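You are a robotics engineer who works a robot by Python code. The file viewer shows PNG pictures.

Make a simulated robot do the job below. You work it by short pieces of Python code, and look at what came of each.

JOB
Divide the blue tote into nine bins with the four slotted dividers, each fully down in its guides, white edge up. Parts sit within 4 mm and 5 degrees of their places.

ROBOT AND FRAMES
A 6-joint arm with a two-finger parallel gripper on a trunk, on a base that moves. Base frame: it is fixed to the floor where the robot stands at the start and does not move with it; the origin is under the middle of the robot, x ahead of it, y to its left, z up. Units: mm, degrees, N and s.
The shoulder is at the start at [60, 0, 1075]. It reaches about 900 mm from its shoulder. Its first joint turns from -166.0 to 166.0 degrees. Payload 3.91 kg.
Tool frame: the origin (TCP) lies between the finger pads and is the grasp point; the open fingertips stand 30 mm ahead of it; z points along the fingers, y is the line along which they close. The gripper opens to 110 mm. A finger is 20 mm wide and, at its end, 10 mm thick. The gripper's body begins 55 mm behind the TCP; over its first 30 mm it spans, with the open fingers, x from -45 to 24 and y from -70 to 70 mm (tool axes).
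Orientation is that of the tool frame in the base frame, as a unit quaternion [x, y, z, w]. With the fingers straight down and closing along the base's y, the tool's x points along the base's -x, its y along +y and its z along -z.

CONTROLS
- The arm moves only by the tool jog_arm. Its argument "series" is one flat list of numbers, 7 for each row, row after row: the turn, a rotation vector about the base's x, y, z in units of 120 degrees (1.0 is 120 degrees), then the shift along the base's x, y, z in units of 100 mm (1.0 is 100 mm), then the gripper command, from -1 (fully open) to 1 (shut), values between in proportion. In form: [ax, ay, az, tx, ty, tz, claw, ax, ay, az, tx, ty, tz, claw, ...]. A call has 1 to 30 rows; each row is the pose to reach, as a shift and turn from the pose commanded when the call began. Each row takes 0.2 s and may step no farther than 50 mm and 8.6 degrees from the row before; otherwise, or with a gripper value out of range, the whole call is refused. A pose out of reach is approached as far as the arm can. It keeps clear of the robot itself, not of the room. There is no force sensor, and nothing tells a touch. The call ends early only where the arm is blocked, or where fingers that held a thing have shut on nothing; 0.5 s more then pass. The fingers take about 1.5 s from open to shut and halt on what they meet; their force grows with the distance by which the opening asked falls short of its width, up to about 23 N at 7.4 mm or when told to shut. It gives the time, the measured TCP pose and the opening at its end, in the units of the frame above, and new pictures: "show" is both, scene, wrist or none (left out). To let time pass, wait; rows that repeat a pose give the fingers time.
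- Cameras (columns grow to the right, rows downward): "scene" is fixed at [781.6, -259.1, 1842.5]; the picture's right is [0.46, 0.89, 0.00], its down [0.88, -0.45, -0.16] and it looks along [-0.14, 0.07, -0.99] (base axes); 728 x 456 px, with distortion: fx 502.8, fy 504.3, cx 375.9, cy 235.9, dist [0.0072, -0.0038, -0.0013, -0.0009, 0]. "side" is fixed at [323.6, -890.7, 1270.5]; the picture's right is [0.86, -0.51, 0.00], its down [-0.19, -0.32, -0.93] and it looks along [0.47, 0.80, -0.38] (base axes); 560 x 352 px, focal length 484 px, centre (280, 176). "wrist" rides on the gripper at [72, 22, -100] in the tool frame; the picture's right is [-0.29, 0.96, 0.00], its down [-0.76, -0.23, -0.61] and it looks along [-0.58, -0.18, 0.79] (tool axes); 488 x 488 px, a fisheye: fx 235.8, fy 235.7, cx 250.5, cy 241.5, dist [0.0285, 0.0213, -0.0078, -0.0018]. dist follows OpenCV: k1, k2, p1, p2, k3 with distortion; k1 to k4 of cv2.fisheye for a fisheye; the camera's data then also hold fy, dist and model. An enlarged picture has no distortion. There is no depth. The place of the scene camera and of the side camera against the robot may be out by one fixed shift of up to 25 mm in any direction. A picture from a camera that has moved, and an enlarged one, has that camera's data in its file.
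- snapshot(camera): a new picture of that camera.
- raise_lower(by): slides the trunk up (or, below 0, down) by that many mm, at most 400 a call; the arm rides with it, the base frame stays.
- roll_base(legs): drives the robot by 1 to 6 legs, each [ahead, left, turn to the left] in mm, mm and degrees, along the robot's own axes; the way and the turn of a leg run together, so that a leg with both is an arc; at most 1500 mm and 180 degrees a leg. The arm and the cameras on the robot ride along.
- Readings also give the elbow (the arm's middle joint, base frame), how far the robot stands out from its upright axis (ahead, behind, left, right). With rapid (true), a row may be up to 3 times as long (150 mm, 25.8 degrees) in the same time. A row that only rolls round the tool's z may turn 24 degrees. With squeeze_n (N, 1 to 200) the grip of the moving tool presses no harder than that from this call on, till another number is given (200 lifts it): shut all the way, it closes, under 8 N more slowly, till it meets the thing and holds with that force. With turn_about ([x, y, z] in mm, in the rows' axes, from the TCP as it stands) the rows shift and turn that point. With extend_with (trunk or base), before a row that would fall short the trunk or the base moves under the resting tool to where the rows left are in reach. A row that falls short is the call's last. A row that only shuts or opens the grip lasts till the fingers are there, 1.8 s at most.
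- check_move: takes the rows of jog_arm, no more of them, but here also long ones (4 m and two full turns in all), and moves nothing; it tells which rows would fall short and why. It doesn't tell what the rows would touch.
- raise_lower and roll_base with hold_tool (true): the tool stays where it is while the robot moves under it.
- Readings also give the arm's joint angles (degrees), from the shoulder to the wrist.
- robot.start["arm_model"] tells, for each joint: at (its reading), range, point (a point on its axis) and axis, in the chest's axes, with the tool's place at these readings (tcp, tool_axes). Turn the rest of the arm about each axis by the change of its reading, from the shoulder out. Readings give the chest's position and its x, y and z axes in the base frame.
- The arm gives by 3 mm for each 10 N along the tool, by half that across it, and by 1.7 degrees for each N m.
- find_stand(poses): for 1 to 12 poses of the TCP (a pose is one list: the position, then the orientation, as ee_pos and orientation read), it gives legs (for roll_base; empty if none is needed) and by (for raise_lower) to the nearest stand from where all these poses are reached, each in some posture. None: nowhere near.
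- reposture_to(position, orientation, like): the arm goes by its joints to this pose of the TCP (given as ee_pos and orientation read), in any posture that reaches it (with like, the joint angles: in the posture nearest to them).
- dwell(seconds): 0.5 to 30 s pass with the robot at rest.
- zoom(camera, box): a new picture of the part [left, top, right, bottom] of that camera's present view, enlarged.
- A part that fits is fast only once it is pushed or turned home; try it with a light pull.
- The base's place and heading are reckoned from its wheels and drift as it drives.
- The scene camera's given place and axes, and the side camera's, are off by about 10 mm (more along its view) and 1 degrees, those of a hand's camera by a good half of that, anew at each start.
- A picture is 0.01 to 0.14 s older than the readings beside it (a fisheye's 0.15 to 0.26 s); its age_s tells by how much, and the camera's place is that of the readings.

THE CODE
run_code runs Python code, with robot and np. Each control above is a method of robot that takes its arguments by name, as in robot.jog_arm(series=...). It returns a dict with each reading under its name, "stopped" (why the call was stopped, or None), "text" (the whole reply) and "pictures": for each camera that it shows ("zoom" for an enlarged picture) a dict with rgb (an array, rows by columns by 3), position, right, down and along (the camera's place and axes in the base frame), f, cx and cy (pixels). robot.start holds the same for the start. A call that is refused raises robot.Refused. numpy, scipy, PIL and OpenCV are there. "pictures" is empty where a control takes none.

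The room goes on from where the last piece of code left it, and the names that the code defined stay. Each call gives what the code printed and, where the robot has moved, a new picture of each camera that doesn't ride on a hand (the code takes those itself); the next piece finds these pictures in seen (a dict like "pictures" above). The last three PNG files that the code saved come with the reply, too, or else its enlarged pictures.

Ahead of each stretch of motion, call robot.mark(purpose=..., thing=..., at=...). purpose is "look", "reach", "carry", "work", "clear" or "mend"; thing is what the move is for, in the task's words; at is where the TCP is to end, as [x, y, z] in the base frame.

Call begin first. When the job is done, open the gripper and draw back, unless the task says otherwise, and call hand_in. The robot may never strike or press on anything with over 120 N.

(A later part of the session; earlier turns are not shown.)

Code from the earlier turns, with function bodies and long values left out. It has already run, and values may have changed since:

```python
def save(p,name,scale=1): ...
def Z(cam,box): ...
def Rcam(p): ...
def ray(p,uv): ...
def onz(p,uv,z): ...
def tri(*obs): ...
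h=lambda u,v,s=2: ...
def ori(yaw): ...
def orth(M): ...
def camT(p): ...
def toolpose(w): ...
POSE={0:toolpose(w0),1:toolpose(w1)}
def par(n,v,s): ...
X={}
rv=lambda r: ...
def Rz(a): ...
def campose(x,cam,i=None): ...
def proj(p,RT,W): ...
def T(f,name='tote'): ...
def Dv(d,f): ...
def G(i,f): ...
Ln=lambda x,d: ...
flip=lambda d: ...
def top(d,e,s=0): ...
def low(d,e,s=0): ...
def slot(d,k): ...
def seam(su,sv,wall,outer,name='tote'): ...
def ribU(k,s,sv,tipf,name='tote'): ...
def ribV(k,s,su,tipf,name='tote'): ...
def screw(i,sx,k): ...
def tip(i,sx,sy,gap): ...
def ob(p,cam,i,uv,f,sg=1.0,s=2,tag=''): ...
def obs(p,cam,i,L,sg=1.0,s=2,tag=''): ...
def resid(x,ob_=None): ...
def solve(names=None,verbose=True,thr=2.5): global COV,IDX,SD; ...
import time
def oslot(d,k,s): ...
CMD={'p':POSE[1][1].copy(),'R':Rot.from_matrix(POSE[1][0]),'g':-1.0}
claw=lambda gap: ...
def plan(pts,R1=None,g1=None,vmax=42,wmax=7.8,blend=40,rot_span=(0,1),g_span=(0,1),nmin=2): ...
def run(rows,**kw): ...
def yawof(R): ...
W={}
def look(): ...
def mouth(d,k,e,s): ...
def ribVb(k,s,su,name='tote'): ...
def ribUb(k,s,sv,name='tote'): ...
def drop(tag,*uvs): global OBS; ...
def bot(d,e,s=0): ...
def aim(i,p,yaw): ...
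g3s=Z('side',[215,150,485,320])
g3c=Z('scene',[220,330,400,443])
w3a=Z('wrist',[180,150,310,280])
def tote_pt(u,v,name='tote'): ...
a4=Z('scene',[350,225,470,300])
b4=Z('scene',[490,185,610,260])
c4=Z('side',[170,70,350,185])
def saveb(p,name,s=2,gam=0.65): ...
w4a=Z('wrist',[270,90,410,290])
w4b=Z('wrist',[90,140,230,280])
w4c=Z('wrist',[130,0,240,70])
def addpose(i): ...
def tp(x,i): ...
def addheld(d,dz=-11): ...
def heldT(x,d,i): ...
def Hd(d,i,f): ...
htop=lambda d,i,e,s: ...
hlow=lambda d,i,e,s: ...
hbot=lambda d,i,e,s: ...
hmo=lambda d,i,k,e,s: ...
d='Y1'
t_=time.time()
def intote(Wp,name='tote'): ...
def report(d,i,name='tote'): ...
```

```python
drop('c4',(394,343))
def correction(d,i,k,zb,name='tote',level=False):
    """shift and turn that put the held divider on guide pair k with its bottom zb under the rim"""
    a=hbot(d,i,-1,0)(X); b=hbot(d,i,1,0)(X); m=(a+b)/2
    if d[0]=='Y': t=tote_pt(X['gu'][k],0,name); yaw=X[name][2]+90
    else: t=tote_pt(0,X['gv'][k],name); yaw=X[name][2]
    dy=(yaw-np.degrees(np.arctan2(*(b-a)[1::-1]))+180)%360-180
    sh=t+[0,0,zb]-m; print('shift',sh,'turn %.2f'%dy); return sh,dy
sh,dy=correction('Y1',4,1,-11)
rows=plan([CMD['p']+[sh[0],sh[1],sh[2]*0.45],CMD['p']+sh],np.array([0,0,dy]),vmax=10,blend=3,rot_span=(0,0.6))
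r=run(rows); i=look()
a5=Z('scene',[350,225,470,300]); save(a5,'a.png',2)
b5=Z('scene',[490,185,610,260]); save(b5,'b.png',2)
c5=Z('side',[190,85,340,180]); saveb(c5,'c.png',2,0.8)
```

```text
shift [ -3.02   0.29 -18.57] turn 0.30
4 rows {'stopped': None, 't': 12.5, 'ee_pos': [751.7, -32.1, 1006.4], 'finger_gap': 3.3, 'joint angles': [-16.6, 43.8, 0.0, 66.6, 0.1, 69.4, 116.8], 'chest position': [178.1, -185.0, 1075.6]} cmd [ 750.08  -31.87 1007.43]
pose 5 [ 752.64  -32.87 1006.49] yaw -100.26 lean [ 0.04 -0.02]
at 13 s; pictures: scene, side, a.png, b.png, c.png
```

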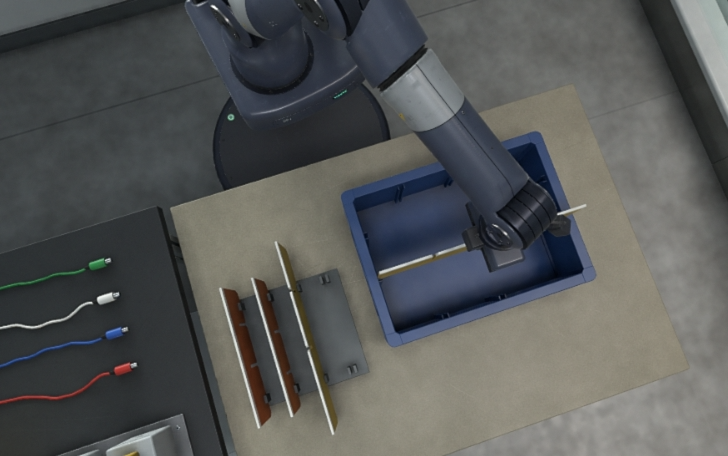

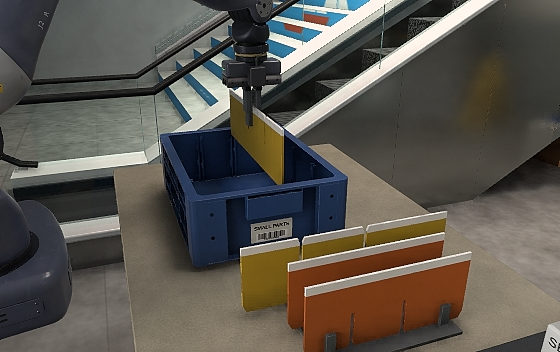

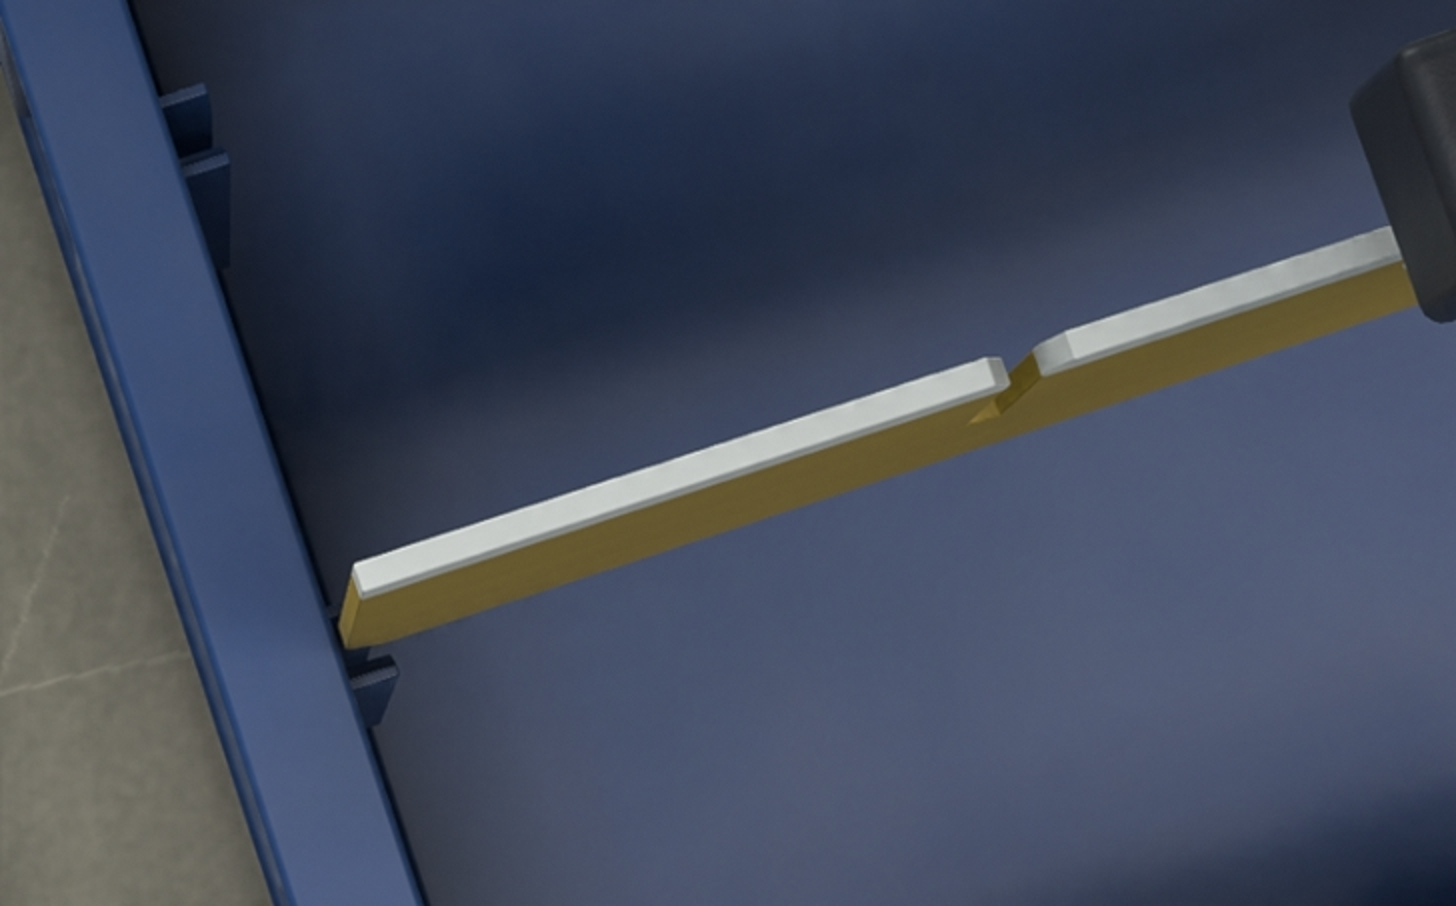

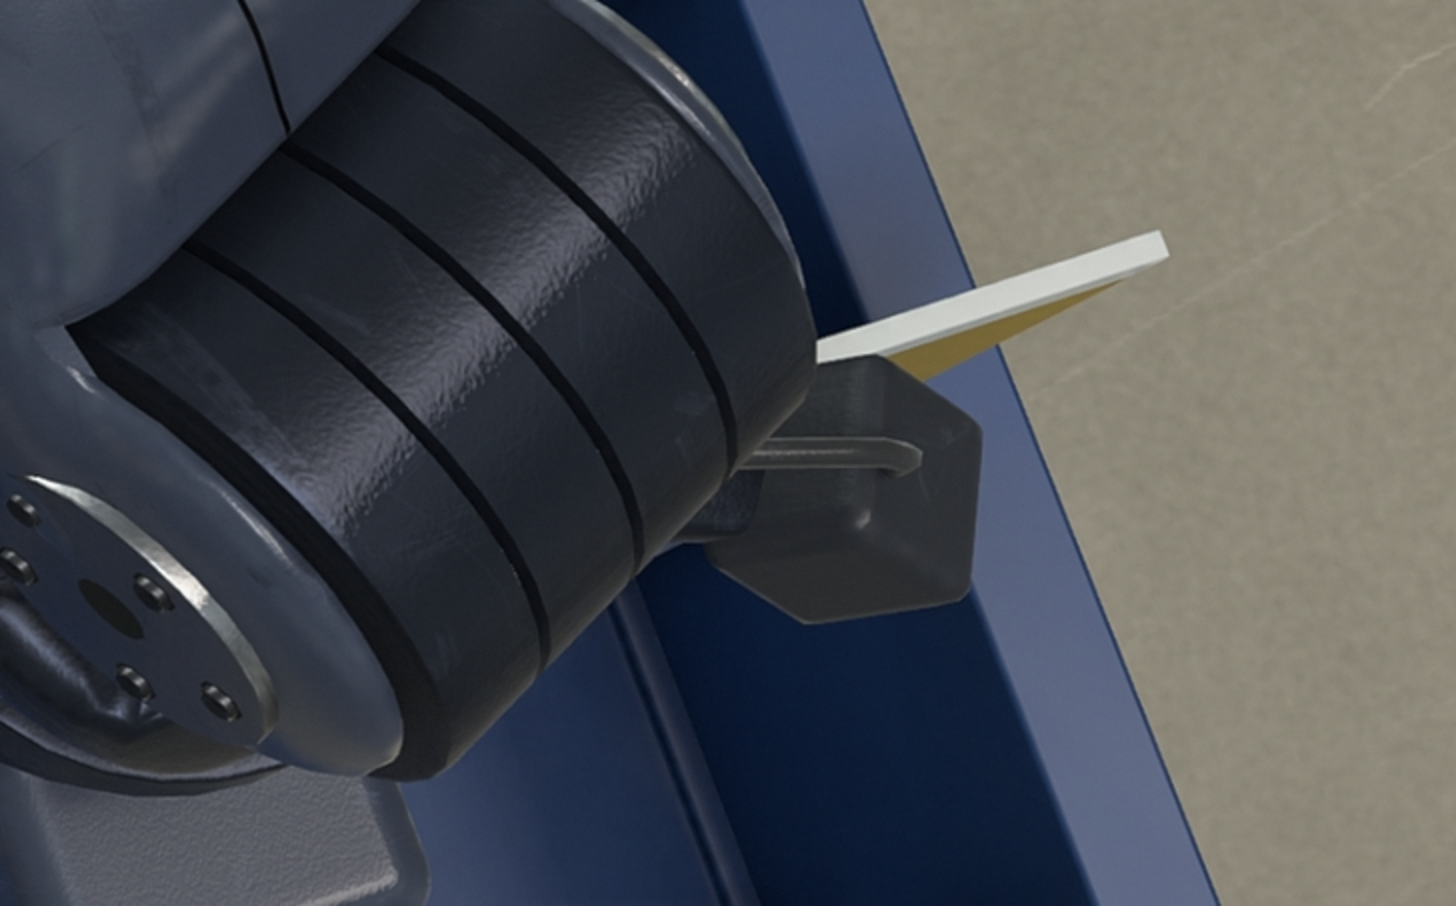

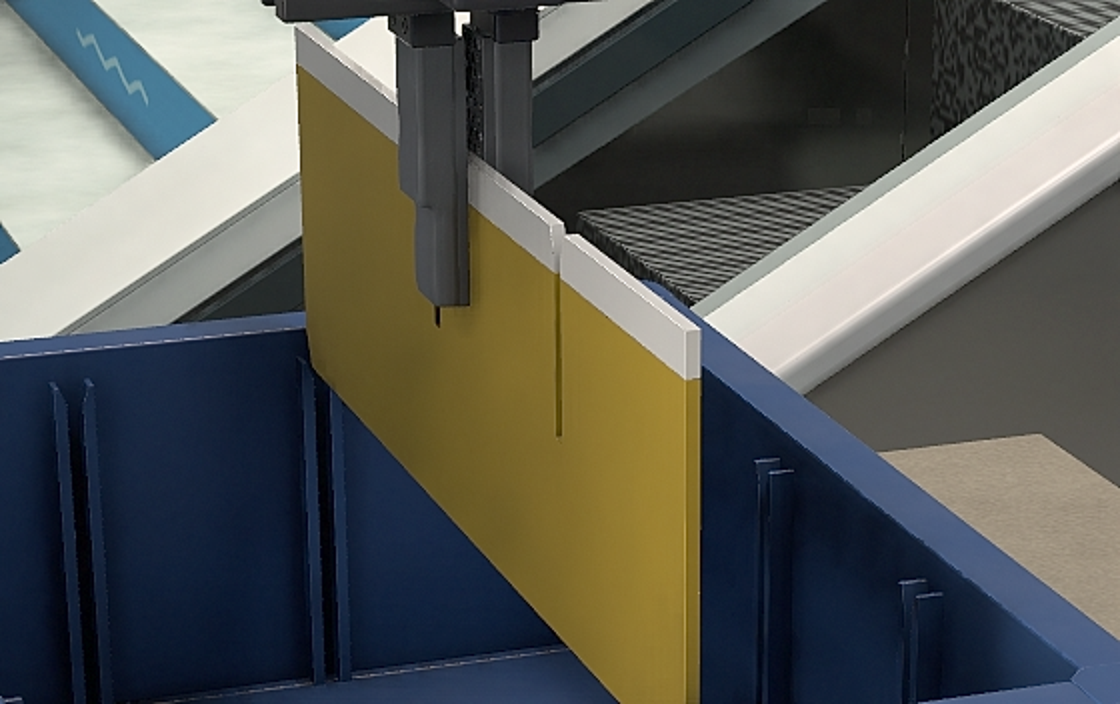

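```python
addpose(5); d='Y1'
obs(a5,'scene',None,[((354,563),htop(d,5,-1,1)),((363,592),htop(d,5,-1,-1)),((346,648),hlow(d,5,-1,-1)),((338,624),hlow(d,5,-1,1)),((985,358),hmo(d,5,0,-1,1)),((995,386),hmo(d,5,0,-1,-1)),((1064,332),hmo(d,5,0,1,1)),((1074,360),hmo(d,5,0,1,-1))],tag='a5')
obs(b5,'scene',None,[((1159,230),htop(d,5,1,1)),((1170,257),htop(d,5,1,-1))],tag='b5')
obs(c5,'side',None,[((301,25),htop(d,5,1,0)),((686,333),htop(d,5,-1,1)),((701,331),htop(d,5,-1,-1))],tag='c5')
solve(verbose=['tote','zr','hY1','pn4','pn5']); report('Y1',5); correction('Y1',5,1,X['fz'][0])
```

```text
rms 0.568587837432686
  out w2a [233. 482.] [ 2.55 -1.06]
tote [728.9  -29.7  -10.46] +- [0.57 0.56 0.09]
zr [917.15] +- [0.82]
hY1 [-0.79 -0.4  -9.43  0.03 -0.08  0.07] +- [0.28 0.19 0.67 0.11 0.1  0.11]
pn4 [-0.51  0.12 -0.34  0.09 -0.02  0.04] +- [0.56 0.52 0.49 0.09 0.08 0.07]
pn5 [-0.8  -0.14  1.26  0.01  0.04 -0.13] +- [0.56 0.52 0.57 0.09 0.1  0.08]
end -1 top [  22.78 -178.55  100.3 ] low [  22.74 -178.7    -0.65] bot [  22.73 -172.75  -11.3 ]
end 1 top [ 22.73 178.78  99.75] low [ 22.69 178.63  -1.19] bot [ 22.69 172.64 -11.83]
guides u [-58.    23.87] v [-84.59  25.04] walls [128.93] [179.77] gz [-10.42] floor [-123.9]
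shift [   1.15   -0.16 -112.34] turn -0.01
at 13 s; pictures: none, as the robot has not moved
```

```python
def slide(sh,dy=0,steps=(5,7,9,14,20,20,17,11,6,3)):
    z=np.cumsum(steps)/np.sum(steps); f=np.clip(np.arange(1,len(z)+1)/2,0,1)
    return np.array([[0,0,dy*b/120,sh[0]*b/100,sh[1]*b/100,sh[2]*a/100,CMD['g']] for a,b in zip(z,f)])
r=run(slide([1.0,-0.15,-113.5])); i=look()
a6=Z('scene',[350,225,470,300]); save(a6,'a.png',2)
b6=Z('scene',[490,185,610,260]); save(b6,'b.png',2)
c6=Z('side',[190,105,340,200]); saveb(c6,'c.png',2,0.8)
```

```text
10 rows {'stopped': None, 't': 14.8, 'ee_pos': [753.0, -31.8, 895.1], 'finger_gap': 3.3, 'joint angles': [-16.4, 53.7, 0.0, 70.7, 0.2, 55.5, 116.5], 'chest position': [178.2, -185.0, 1075.7]} cmd [751.08 -32.02 893.93]
pose 6 [754.06 -33.99 895.32] yaw -100.35 lean [0.06 0.12]
at 15 s; pictures: scene, side, a.png, b.png, c.png
```

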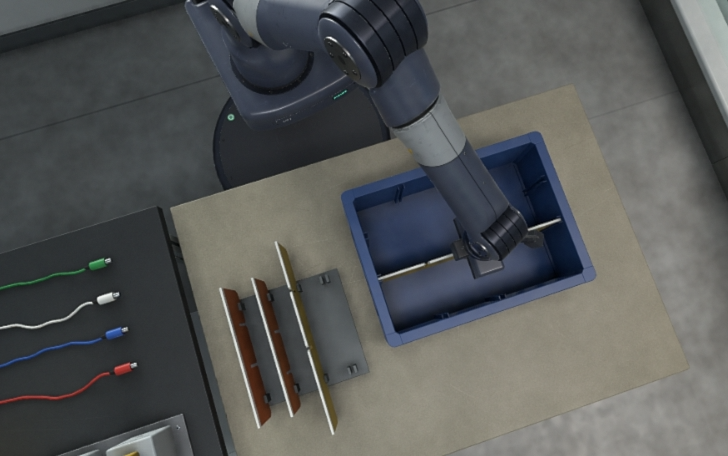

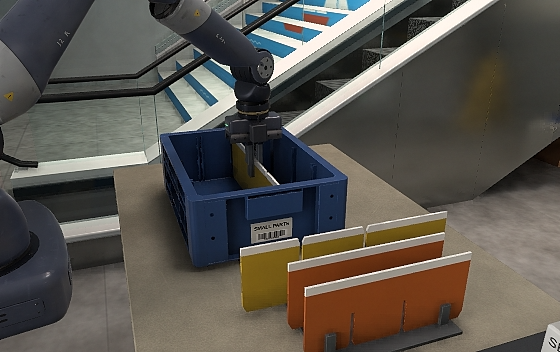

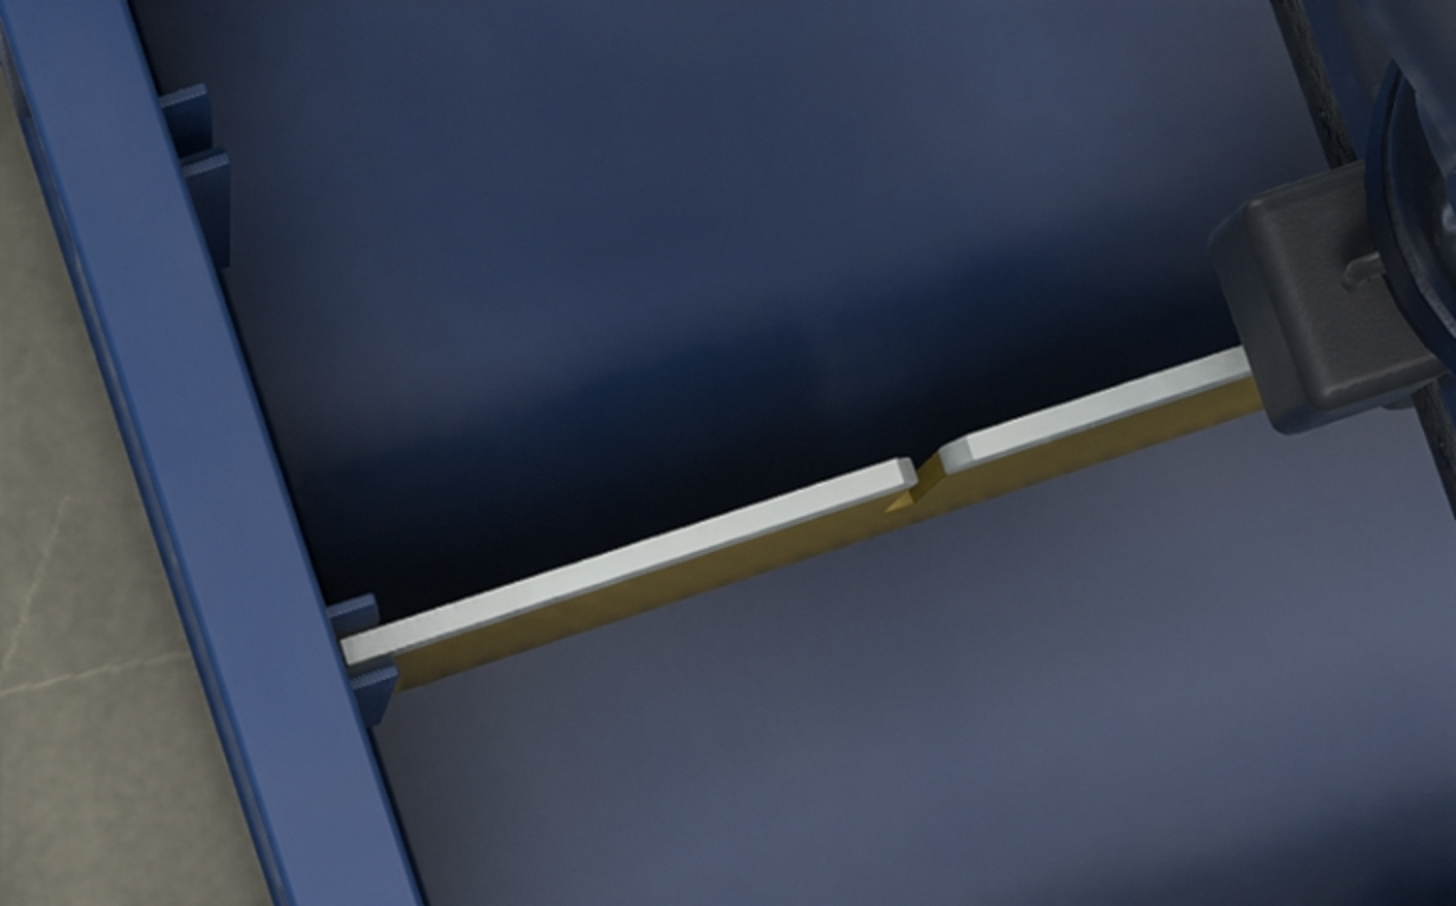

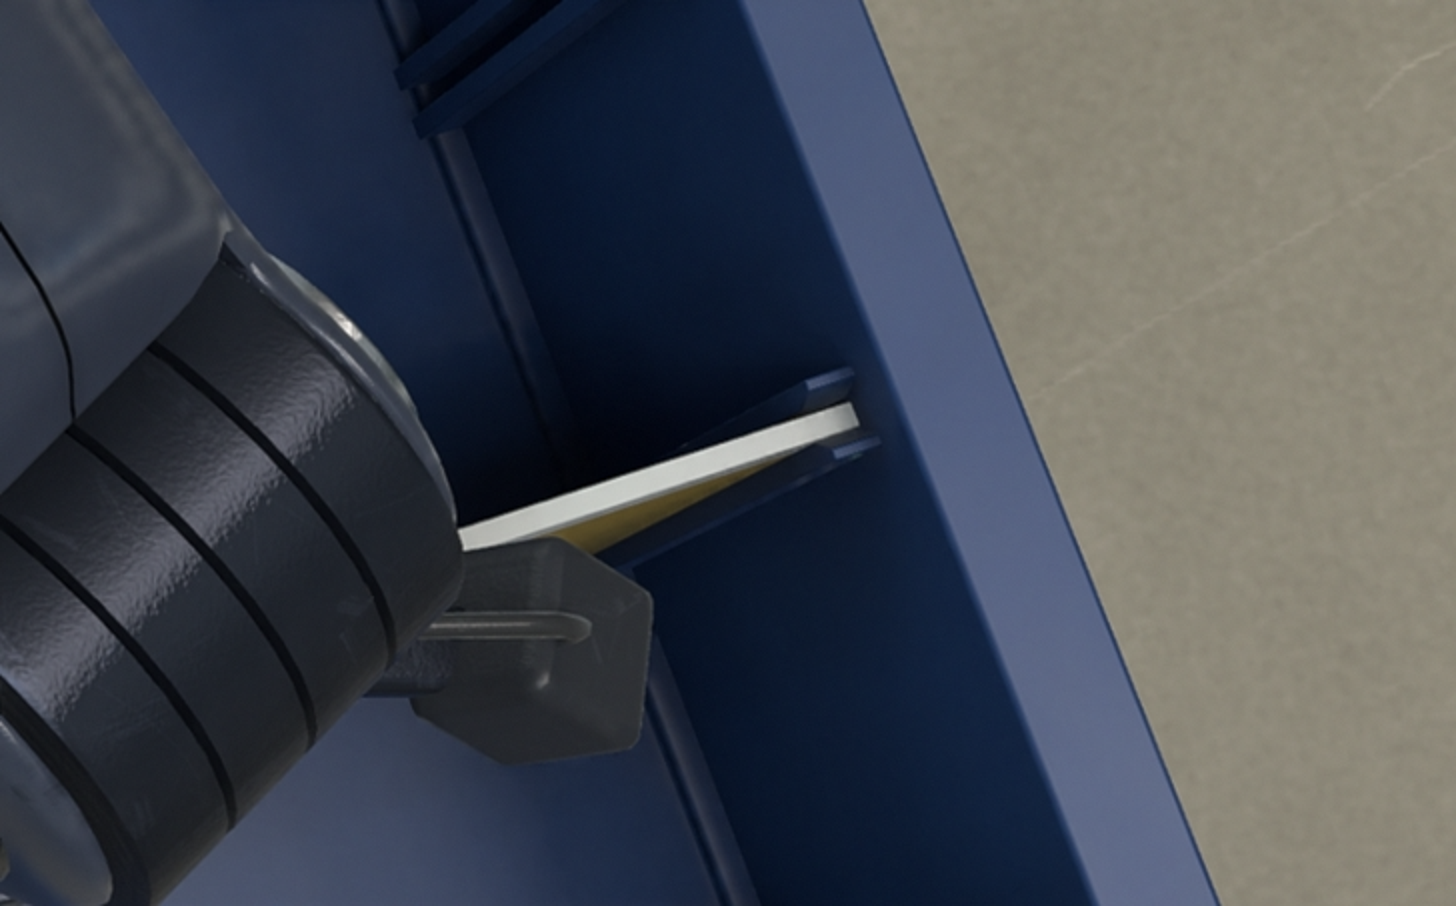

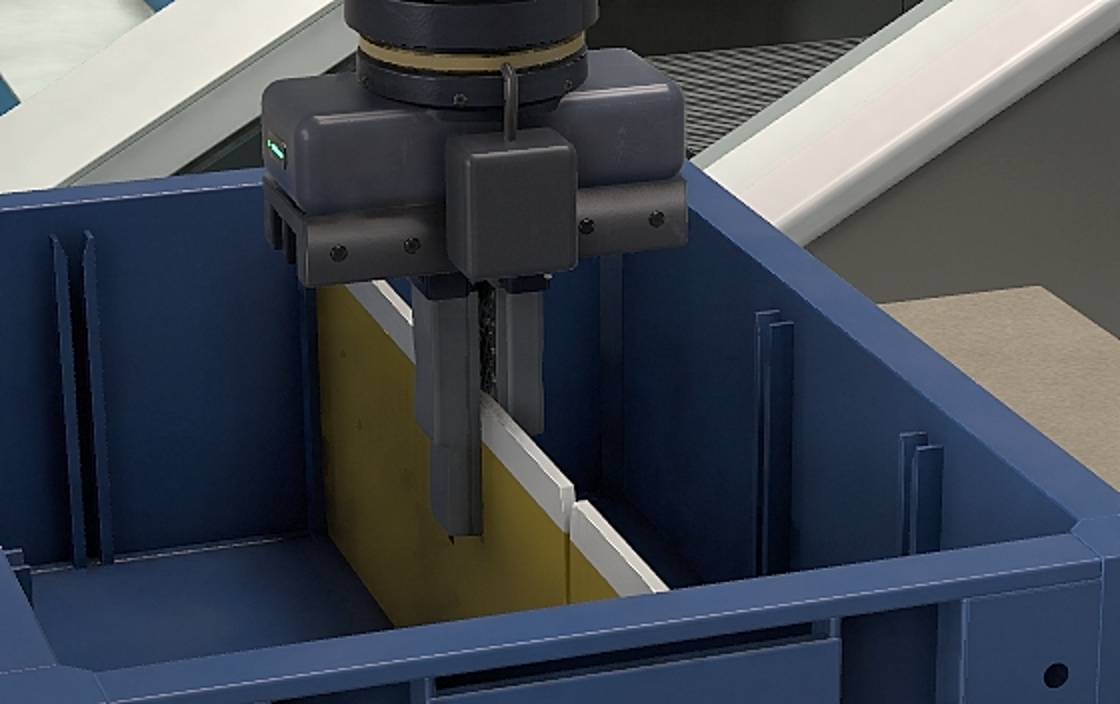

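```python
addpose(6); d='Y1'
obs(a6,'scene',None,[((341,640),htop(d,6,-1,1)),((349,665),htop(d,6,-1,-1)),((896,458),hmo(d,6,0,-1,1)),((904,483),hmo(d,6,0,-1,-1)),((966,435),hmo(d,6,0,1,1)),((974,460),hmo(d,6,0,1,-1))],tag='a6')
obs(b6,'scene',None,[((850,402),htop(d,6,1,1)),((860,426),htop(d,6,1,-1)),((808,385),ribU(1,-1,1,1)),((852,371),ribU(1,-1,1,0)),((834,454),ribU(1,1,1,1)),((878,440),ribU(1,1,1,0))],tag='b6')
obs(c6,'side',None,[((339,253),screw(6,-1,-2)),((412,245),screw(6,-1,-1)),((587,226),screw(6,-1,1)),((657,218),screw(6,-1,2)),((567,485),hmo(d,6,0,1,0)),((581,500),hmo(d,6,0,-1,0)),((80,566),ribUb(0,-1,1)),((108,563),ribUb(0,1,1))],tag='c6')
solve(verbose=['tote','zr','hY1','pn4','pn5','pn6','H']); report('Y1',6); correction('Y1',6,1,X['fz'][0])
w6a=Z('wrist',[180,150,310,280]); 
w6c=Z('wrist',[130,0,290,160]); saveb(w6c,'b.png')
save(np.hstack([w3a['rgb'],w6a['rgb']]),'a.png',1.5)
for i in POSE: print(i,tp(X,i)[1],yawof(tp(X,i)[0]))
```

```text
rms 0.5600994071931285
tote [729.1  -29.8  -10.46] +- [0.49 0.5  0.09]
zr [917.42] +- [0.77]
hY1 [-0.66 -0.29 -9.7   0.04 -0.12  0.08] +- [0.26 0.17 0.65 0.11 0.09 0.1 ]
pn4 [-0.41 -0.09 -0.26  0.13 -0.03  0.05] +- [0.47 0.45 0.43 0.09 0.08 0.07]
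pn5 [-0.71 -0.31  1.16  0.04  0.03 -0.12] +- [0.48 0.45 0.51 0.09 0.1  0.07]
pn6 [-0.58  0.36 -0.31 -0.03 -0.03 -0.05] +- [0.48 0.46 0.48 0.1  0.11 0.07]
H [111.65] +- [0.5]
end -1 top [  24.3  -178.59  -12.64] low [  24.37 -178.63 -113.63] bot [  24.38 -172.7  -124.29]
end 1 top [ 24.43 178.56 -12.78] low [  24.49  178.52 -113.77] bot [  24.5   172.58 -124.43]
guides u [-57.99  23.86] v [-84.55  25.02] walls [128.85] [179.65] gz [-10.42] floor [-123.74]
shift [-0.56  0.16  0.62] turn 0.02
0 [ 293.15 -267.61 1140.7 ] -0.10046301449754605
1 [ 469.78 -453.27 1140.34] -0.13285122726148493
2 [ 753.01 -318.59  964.38] -10.337133983526783
3 [ 754.58 -316.81  887.74] -10.729873112948967
4 [ 755.76  -33.88 1027.08] -100.68376360063174
5 [ 751.92  -33.19 1007.65] -100.3726395682177
6 [753.48 -33.63 895.01] -100.3981262131593
at 15 s; pictures: b.png, a.png
```

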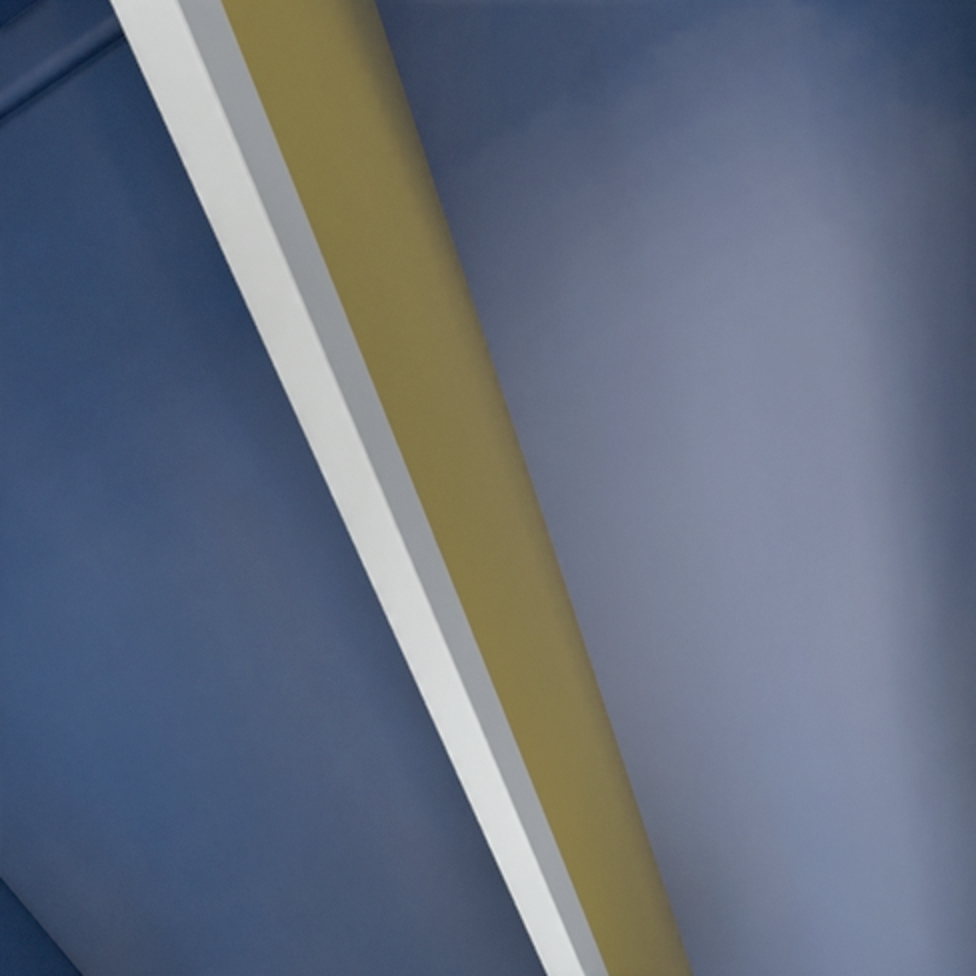

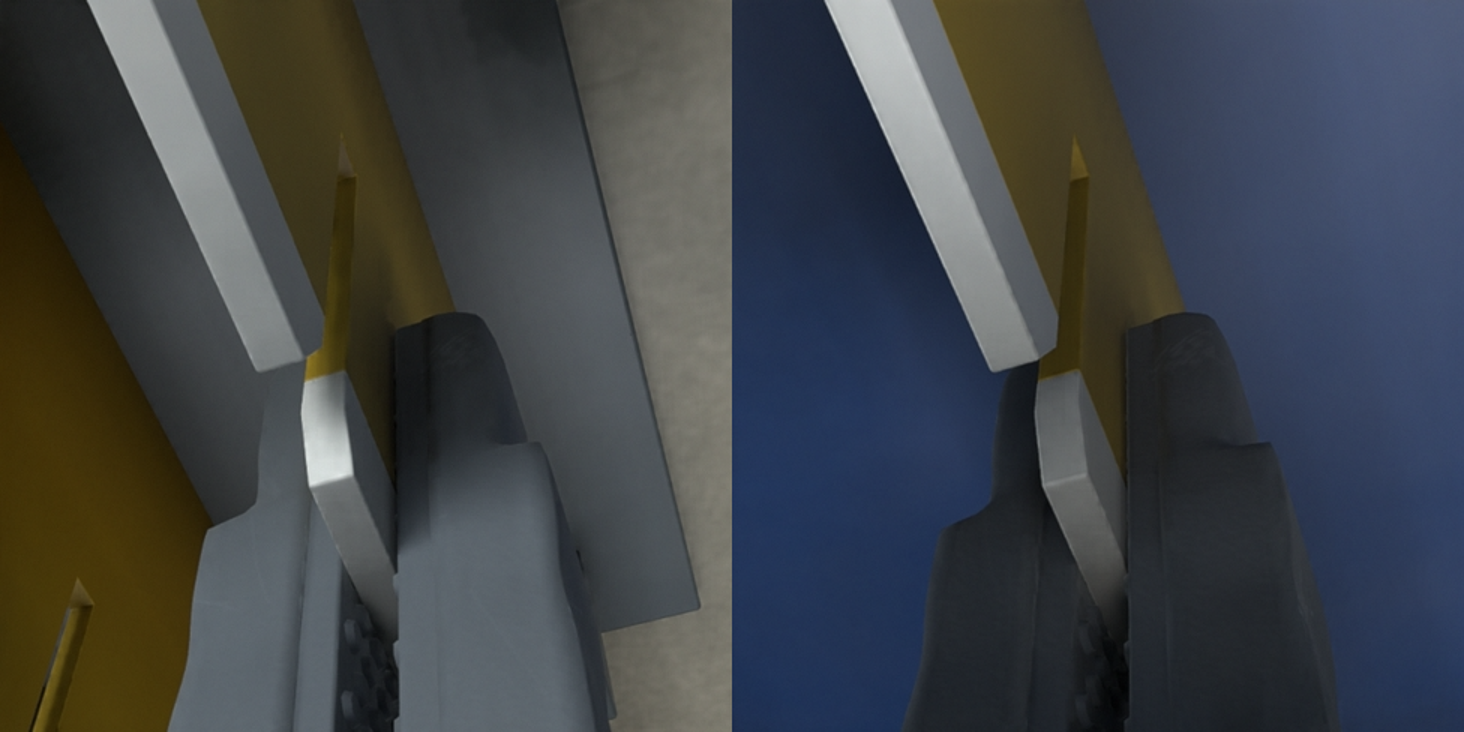

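```python
def row(sh=(0,0,0),g=None,dy=0): return [0,0,dy/120,sh[0]/100,sh[1]/100,sh[2]/100,CMD['g'] if g is None else g]
p=CMD['p'].copy()
robot.mark(purpose='work',thing='first long (yellow) slotted divider',at=list(p+[0,0,-2]))
r=run([row((0,0,-2.5))])
b7=Z('scene',[490,185,610,260])
robot.mark(purpose='clear',thing='first long (yellow) slotted divider',at=[p[0],p[1],965])
g=claw(30); up=plan([[p[0],p[1],965]]); up[:,6]=g
r=run(np.vstack([row(g=g),up]))
print(X['Y2'])
t=np.r_[X['Y2'][:2]-[0.5,-0.6],886.5]
robot.mark(purpose='reach',thing='second long (yellow) slotted divider',at=list(t))
rows=plan([[p[0],p[1]-15,995],[t[0],t[1],995],t],ori(X['Y2'][2]),blend=45,rot_span=(0,0.84))
print(np.c_[rows[:,2]*120,rows[:,3:6]*100+CMD['p']])
r=run(rows); i=look(); save(W[i],'w.png',2)
b8=Z('scene',[490,185,610,260]); a8=Z('scene',[350,225,470,300])
save(np.hstack([q['rgb'][150:270,350:480] for q in (b6,b7,b8)]),'a.png',4); save(a8,'b.png',2)
```

```text
1 rows {'stopped': None, 't': 15.2, 'ee_pos': [752.8, -31.8, 895.1], 'finger_gap': 3.3, 'joint angles': [-16.4, 53.7, 0.0, 70.8, 0.2, 55.3, 116.6], 'chest position': [177.8, -185.2, 1075.8]} cmd [751.08 -32.02 891.43]
5 rows {'stopped': None, 't': 17.2, 'ee_pos': [752.3, -32.9, 964.0], 'finger_gap': 30.3, 'joint angles': [-16.5, 47.2, 0.0, 68.8, 0.1, 63.7, 116.7], 'chest position': [178.1, -185.0, 1075.6]} cmd [751.08 -32.02 965.  ]
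[ 744.49 -375.8   -10.53]
[[   0.46  751.08  -39.11  979.18]
 [   3.91  750.71  -64.35  995.  ]
 [  11.12  749.94  -99.88  995.  ]
 [  18.48  749.35 -127.05  995.  ]
 [  25.84  748.84 -150.68  995.  ]
 [  33.2   748.37 -172.53  995.  ]
 [  40.56  747.92 -193.5   995.  ]
 [  47.92  747.47 -214.16  995.  ]
 [  55.29  747.02 -235.03  995.  ]
 [  62.65  746.55 -256.67  995.  ]
 [  70.01  746.05 -279.89  995.  ]
 [  77.37  745.48 -306.19  995.  ]
 [  84.71  744.75 -339.81  994.34]
 [  89.42  744.08 -370.95  973.14]
 [  89.84  743.99 -375.2   934.06]
 [  89.84  743.99 -375.2   902.35]
 [  89.84  743.99 -375.2   886.5 ]]
17 rows {'stopped': None, 't': 20.9, 'ee_pos': [744.7, -377.3, 885.1], 'finger_gap': 30.3, 'joint angles': [20.7, 55.4, 0.0, 69.0, 0.1, 55.7, -10.1], 'chest position': [178.9, -184.6, 1076.0]} cmd [ 743.99 -375.2   886.5 ]
pose 7 [ 745.36 -376.87  887.21] yaw -10.83 lean [-0.09  0.13]
at 21 s; pictures: scene, side, w.png, a.png, b.png
```

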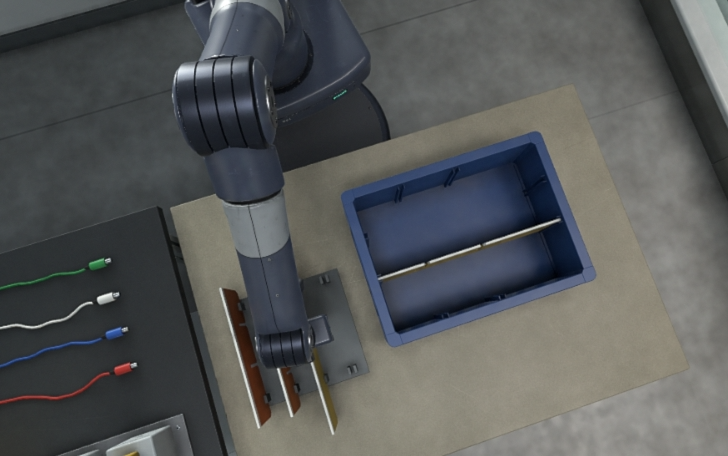

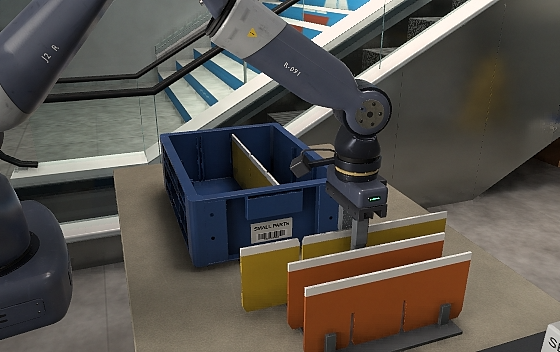

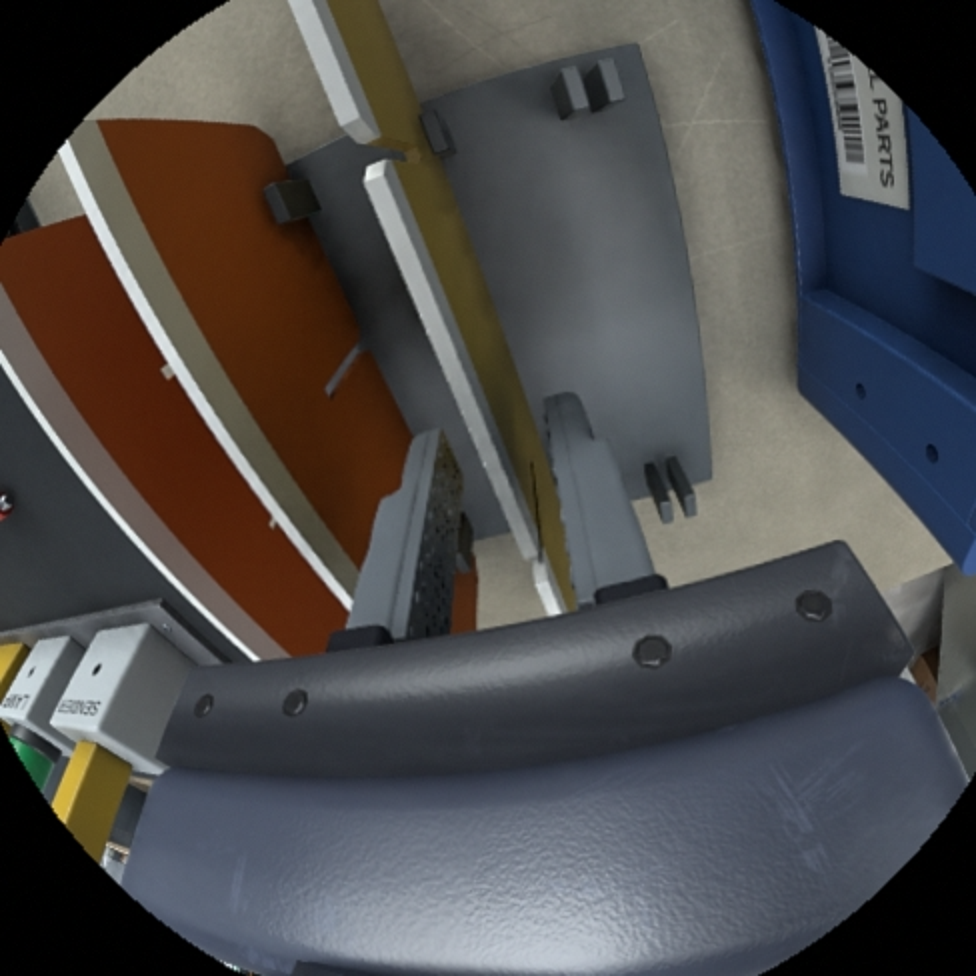

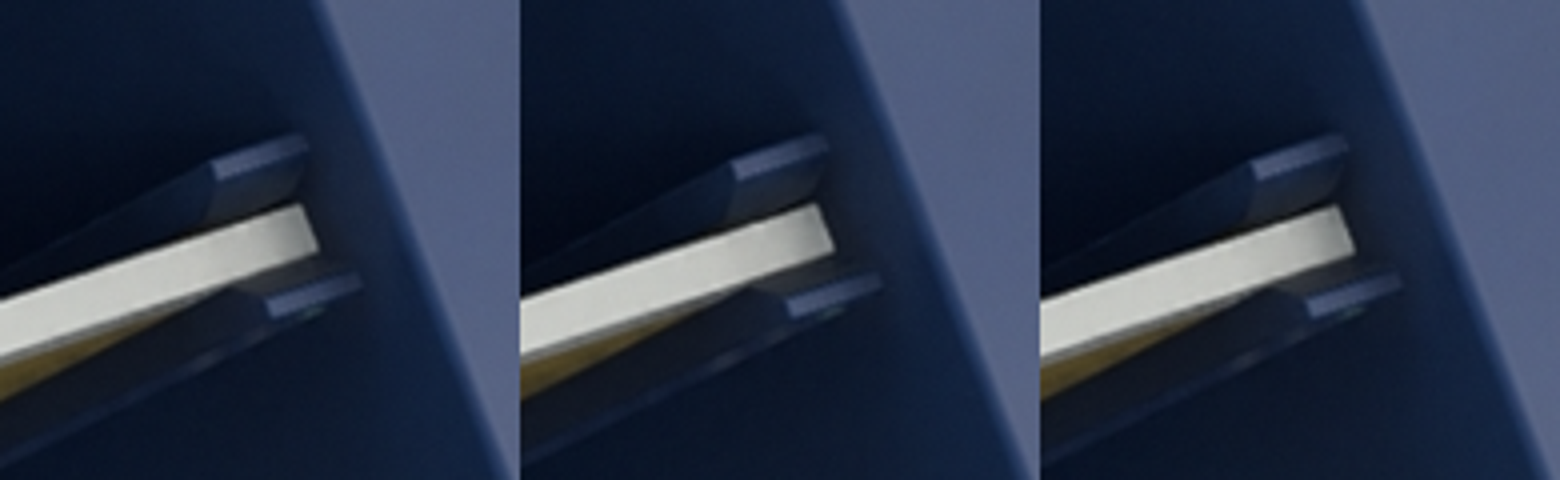

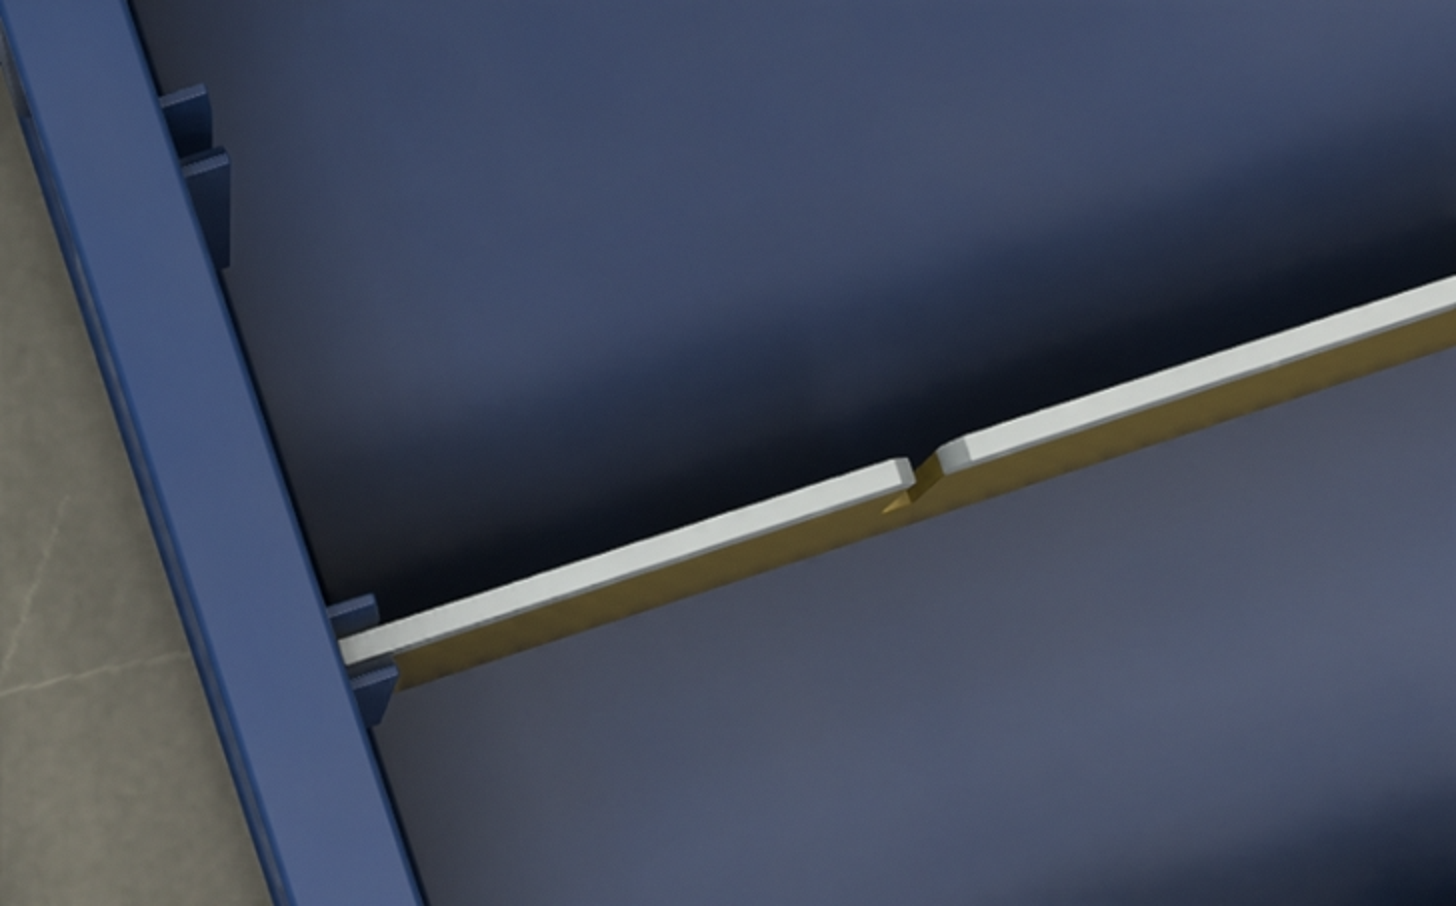

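```python
w7a=Z('wrist',[190,180,330,320]); save(w7a,'a.png',2)
w7b=Z('wrist',[140,30,250,120]); save(w7b,'b.png',2)
c7=Z('side',[290,160,460,270]); saveb(c7,'c.png',2,0.8)
```

```text
at 21 s; pictures: a.png, b.png, c.png
```

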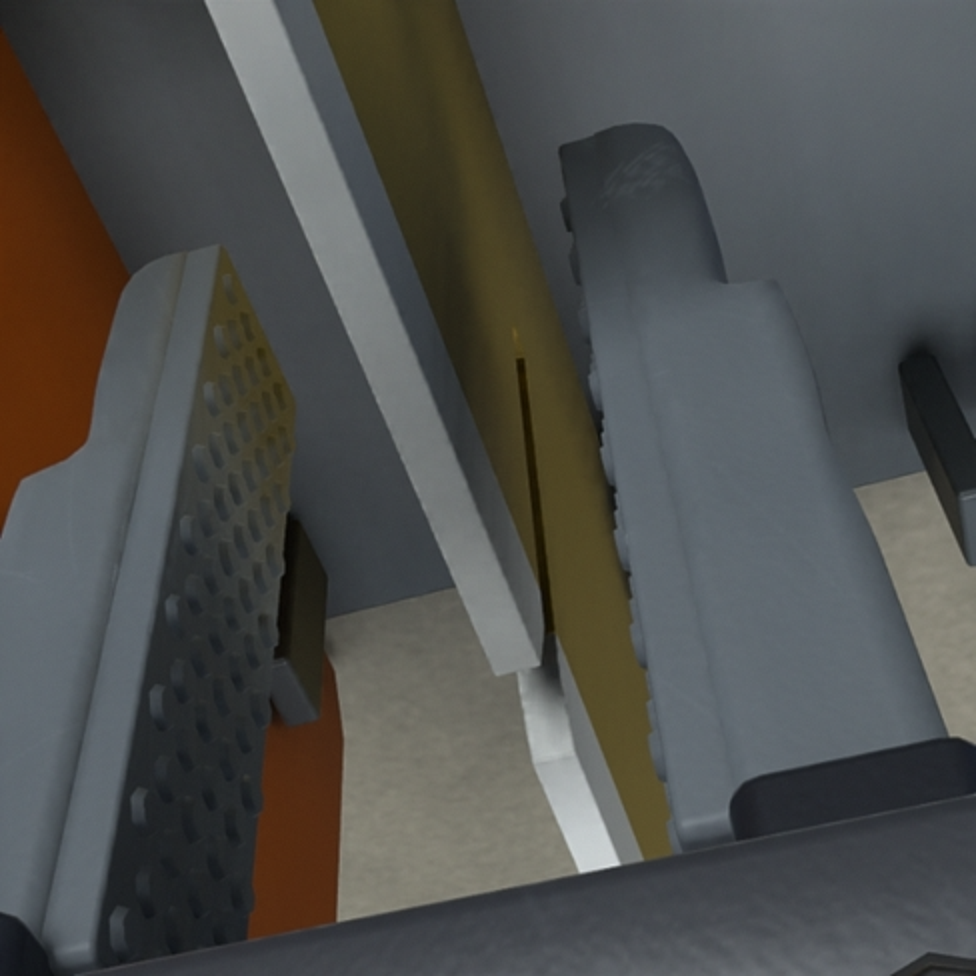

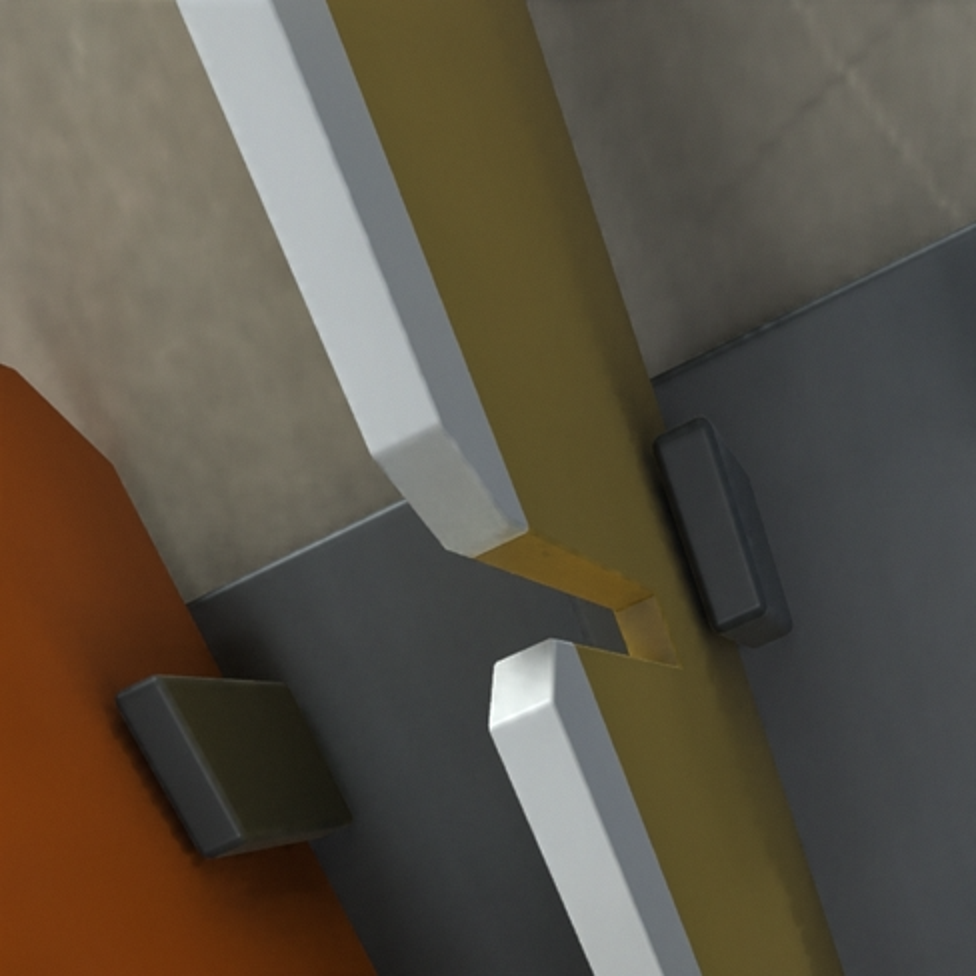

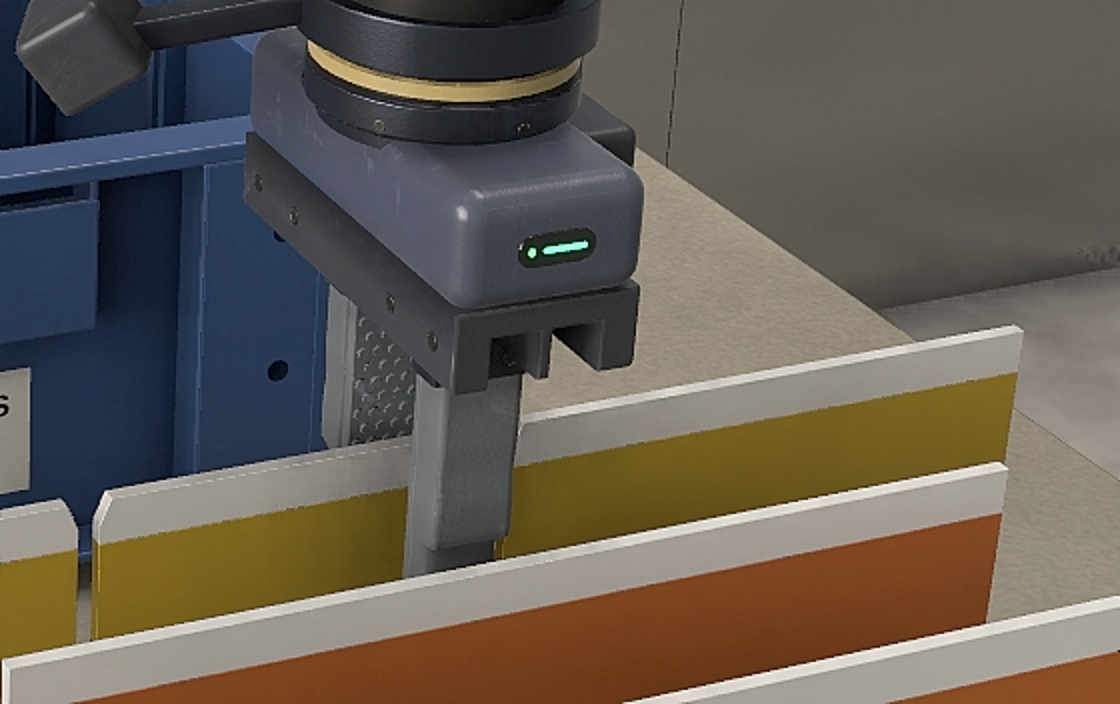

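```python
addpose(7); d='Y2'
obs(w7a,'wrist',7,[((497,675),mouth(d,1,-1,-1)),((538,666),mouth(d,1,-1,1)),((535,765),mouth(d,1,1,-1)),((576,757),mouth(d,1,1,1)),((220,244),tip(7,1,-1,30.2)),((297,410),tip(7,-1,-1,30.2)),((559,146),tip(7,1,1,30.2))],2,tag='w7a')
obs(w7b,'wrist',7,[((373,456),mouth(d,0,-1,-1)),((441,423),mouth(d,0,-1,1)),((490,729),mouth(d,0,1,-1)),((553,703),mouth(d,0,1,1))],2,tag='w7b')
obs(c7,'side',None,[((259,183),screw(7,1,2)),((293,215),screw(7,1,1)),((390,302),screw(7,1,-1)),((433,341),screw(7,1,-2)),((1019,326),top('Y2',1)),((1004,464),top('O1',1)),((63,501),mouth(d,0,-1,0)),((108,492),mouth(d,0,1,0))],tag='c7')
solve(verbose=['tote','zr','hY1','pn7','Y1','Y2','O1','O2','wrist_t','wrist_r'])
R,p=tp(X,7); print(p,yawof(R),'Y2 centre in tool',R.T@(np.r_[X['Y2'][:2],X['zt']]-p))
for i in POSE: print(i,tp(X,i)[1],yawof(tp(X,i)[0]))
```

```text
rms 1.0261207725253663
  out w7a [497. 675.] [0.65 2.85]
  out w7a [538. 666.] [1.61 2.51]
  out c7 [259. 183.] [-0.45 -9.5 ]
  out c7 [293. 215.] [ 0.71 -9.24]
  out c7 [390. 302.] [ 0.53 -9.47]
  out c7 [433. 341.] [ 0.58 -9.67]
tote [729.19 -29.66 -10.42] +- [0.48 0.5  0.09]
zr [916.81] +- [0.78]
hY1 [-0.61 -0.21 -9.25  0.02 -0.14  0.02] +- [0.25 0.17 0.65 0.11 0.1  0.1 ]
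pn7 [-0.6  -1.1   5.23  0.04 -0.32  0.08] +- [0.51 0.52 0.65 0.12 0.25 0.1 ]
Y1 [ 755.13 -316.59  169.46] +- [0.49 0.46 0.12]
Y2 [ 744.79 -375.41  -10.52] +- [0.52 0.51 0.11]
O1 [ 733.81 -434.17  169.52] +- [0.6  0.59 0.13]
O2 [ 723.04 -493.05  -10.46] +- [0.66 0.66 0.13]
wrist_t [1.92 3.09 8.8 ] +- [0.31 0.24 0.66]
wrist_r [-0.29 -0.13  1.15] +- [0.07 0.1  0.1 ]
[ 744.76 -377.97  892.44] -10.747778073745241 Y2 centre in tool [ 0.43  2.54 -4.52]
0 [ 293.94 -267.66 1140.67] -0.07362715650618101
1 [ 470.45 -453.14 1140.14] -0.11229007706398249
2 [ 753.32 -318.29  963.93] -10.396005375587272
3 [ 754.75 -316.69  887.73] -10.72183687037192
4 [ 755.79  -33.73 1026.69] -100.69507114631608
5 [ 751.95  -33.06 1007.39] -100.38513766558252
6 [753.48 -33.52 894.91] -100.4089485790098
7 [ 744.76 -377.97  892.44] -10.747778073745241
at 21 s; pictures: none, as the robot has not moved
```

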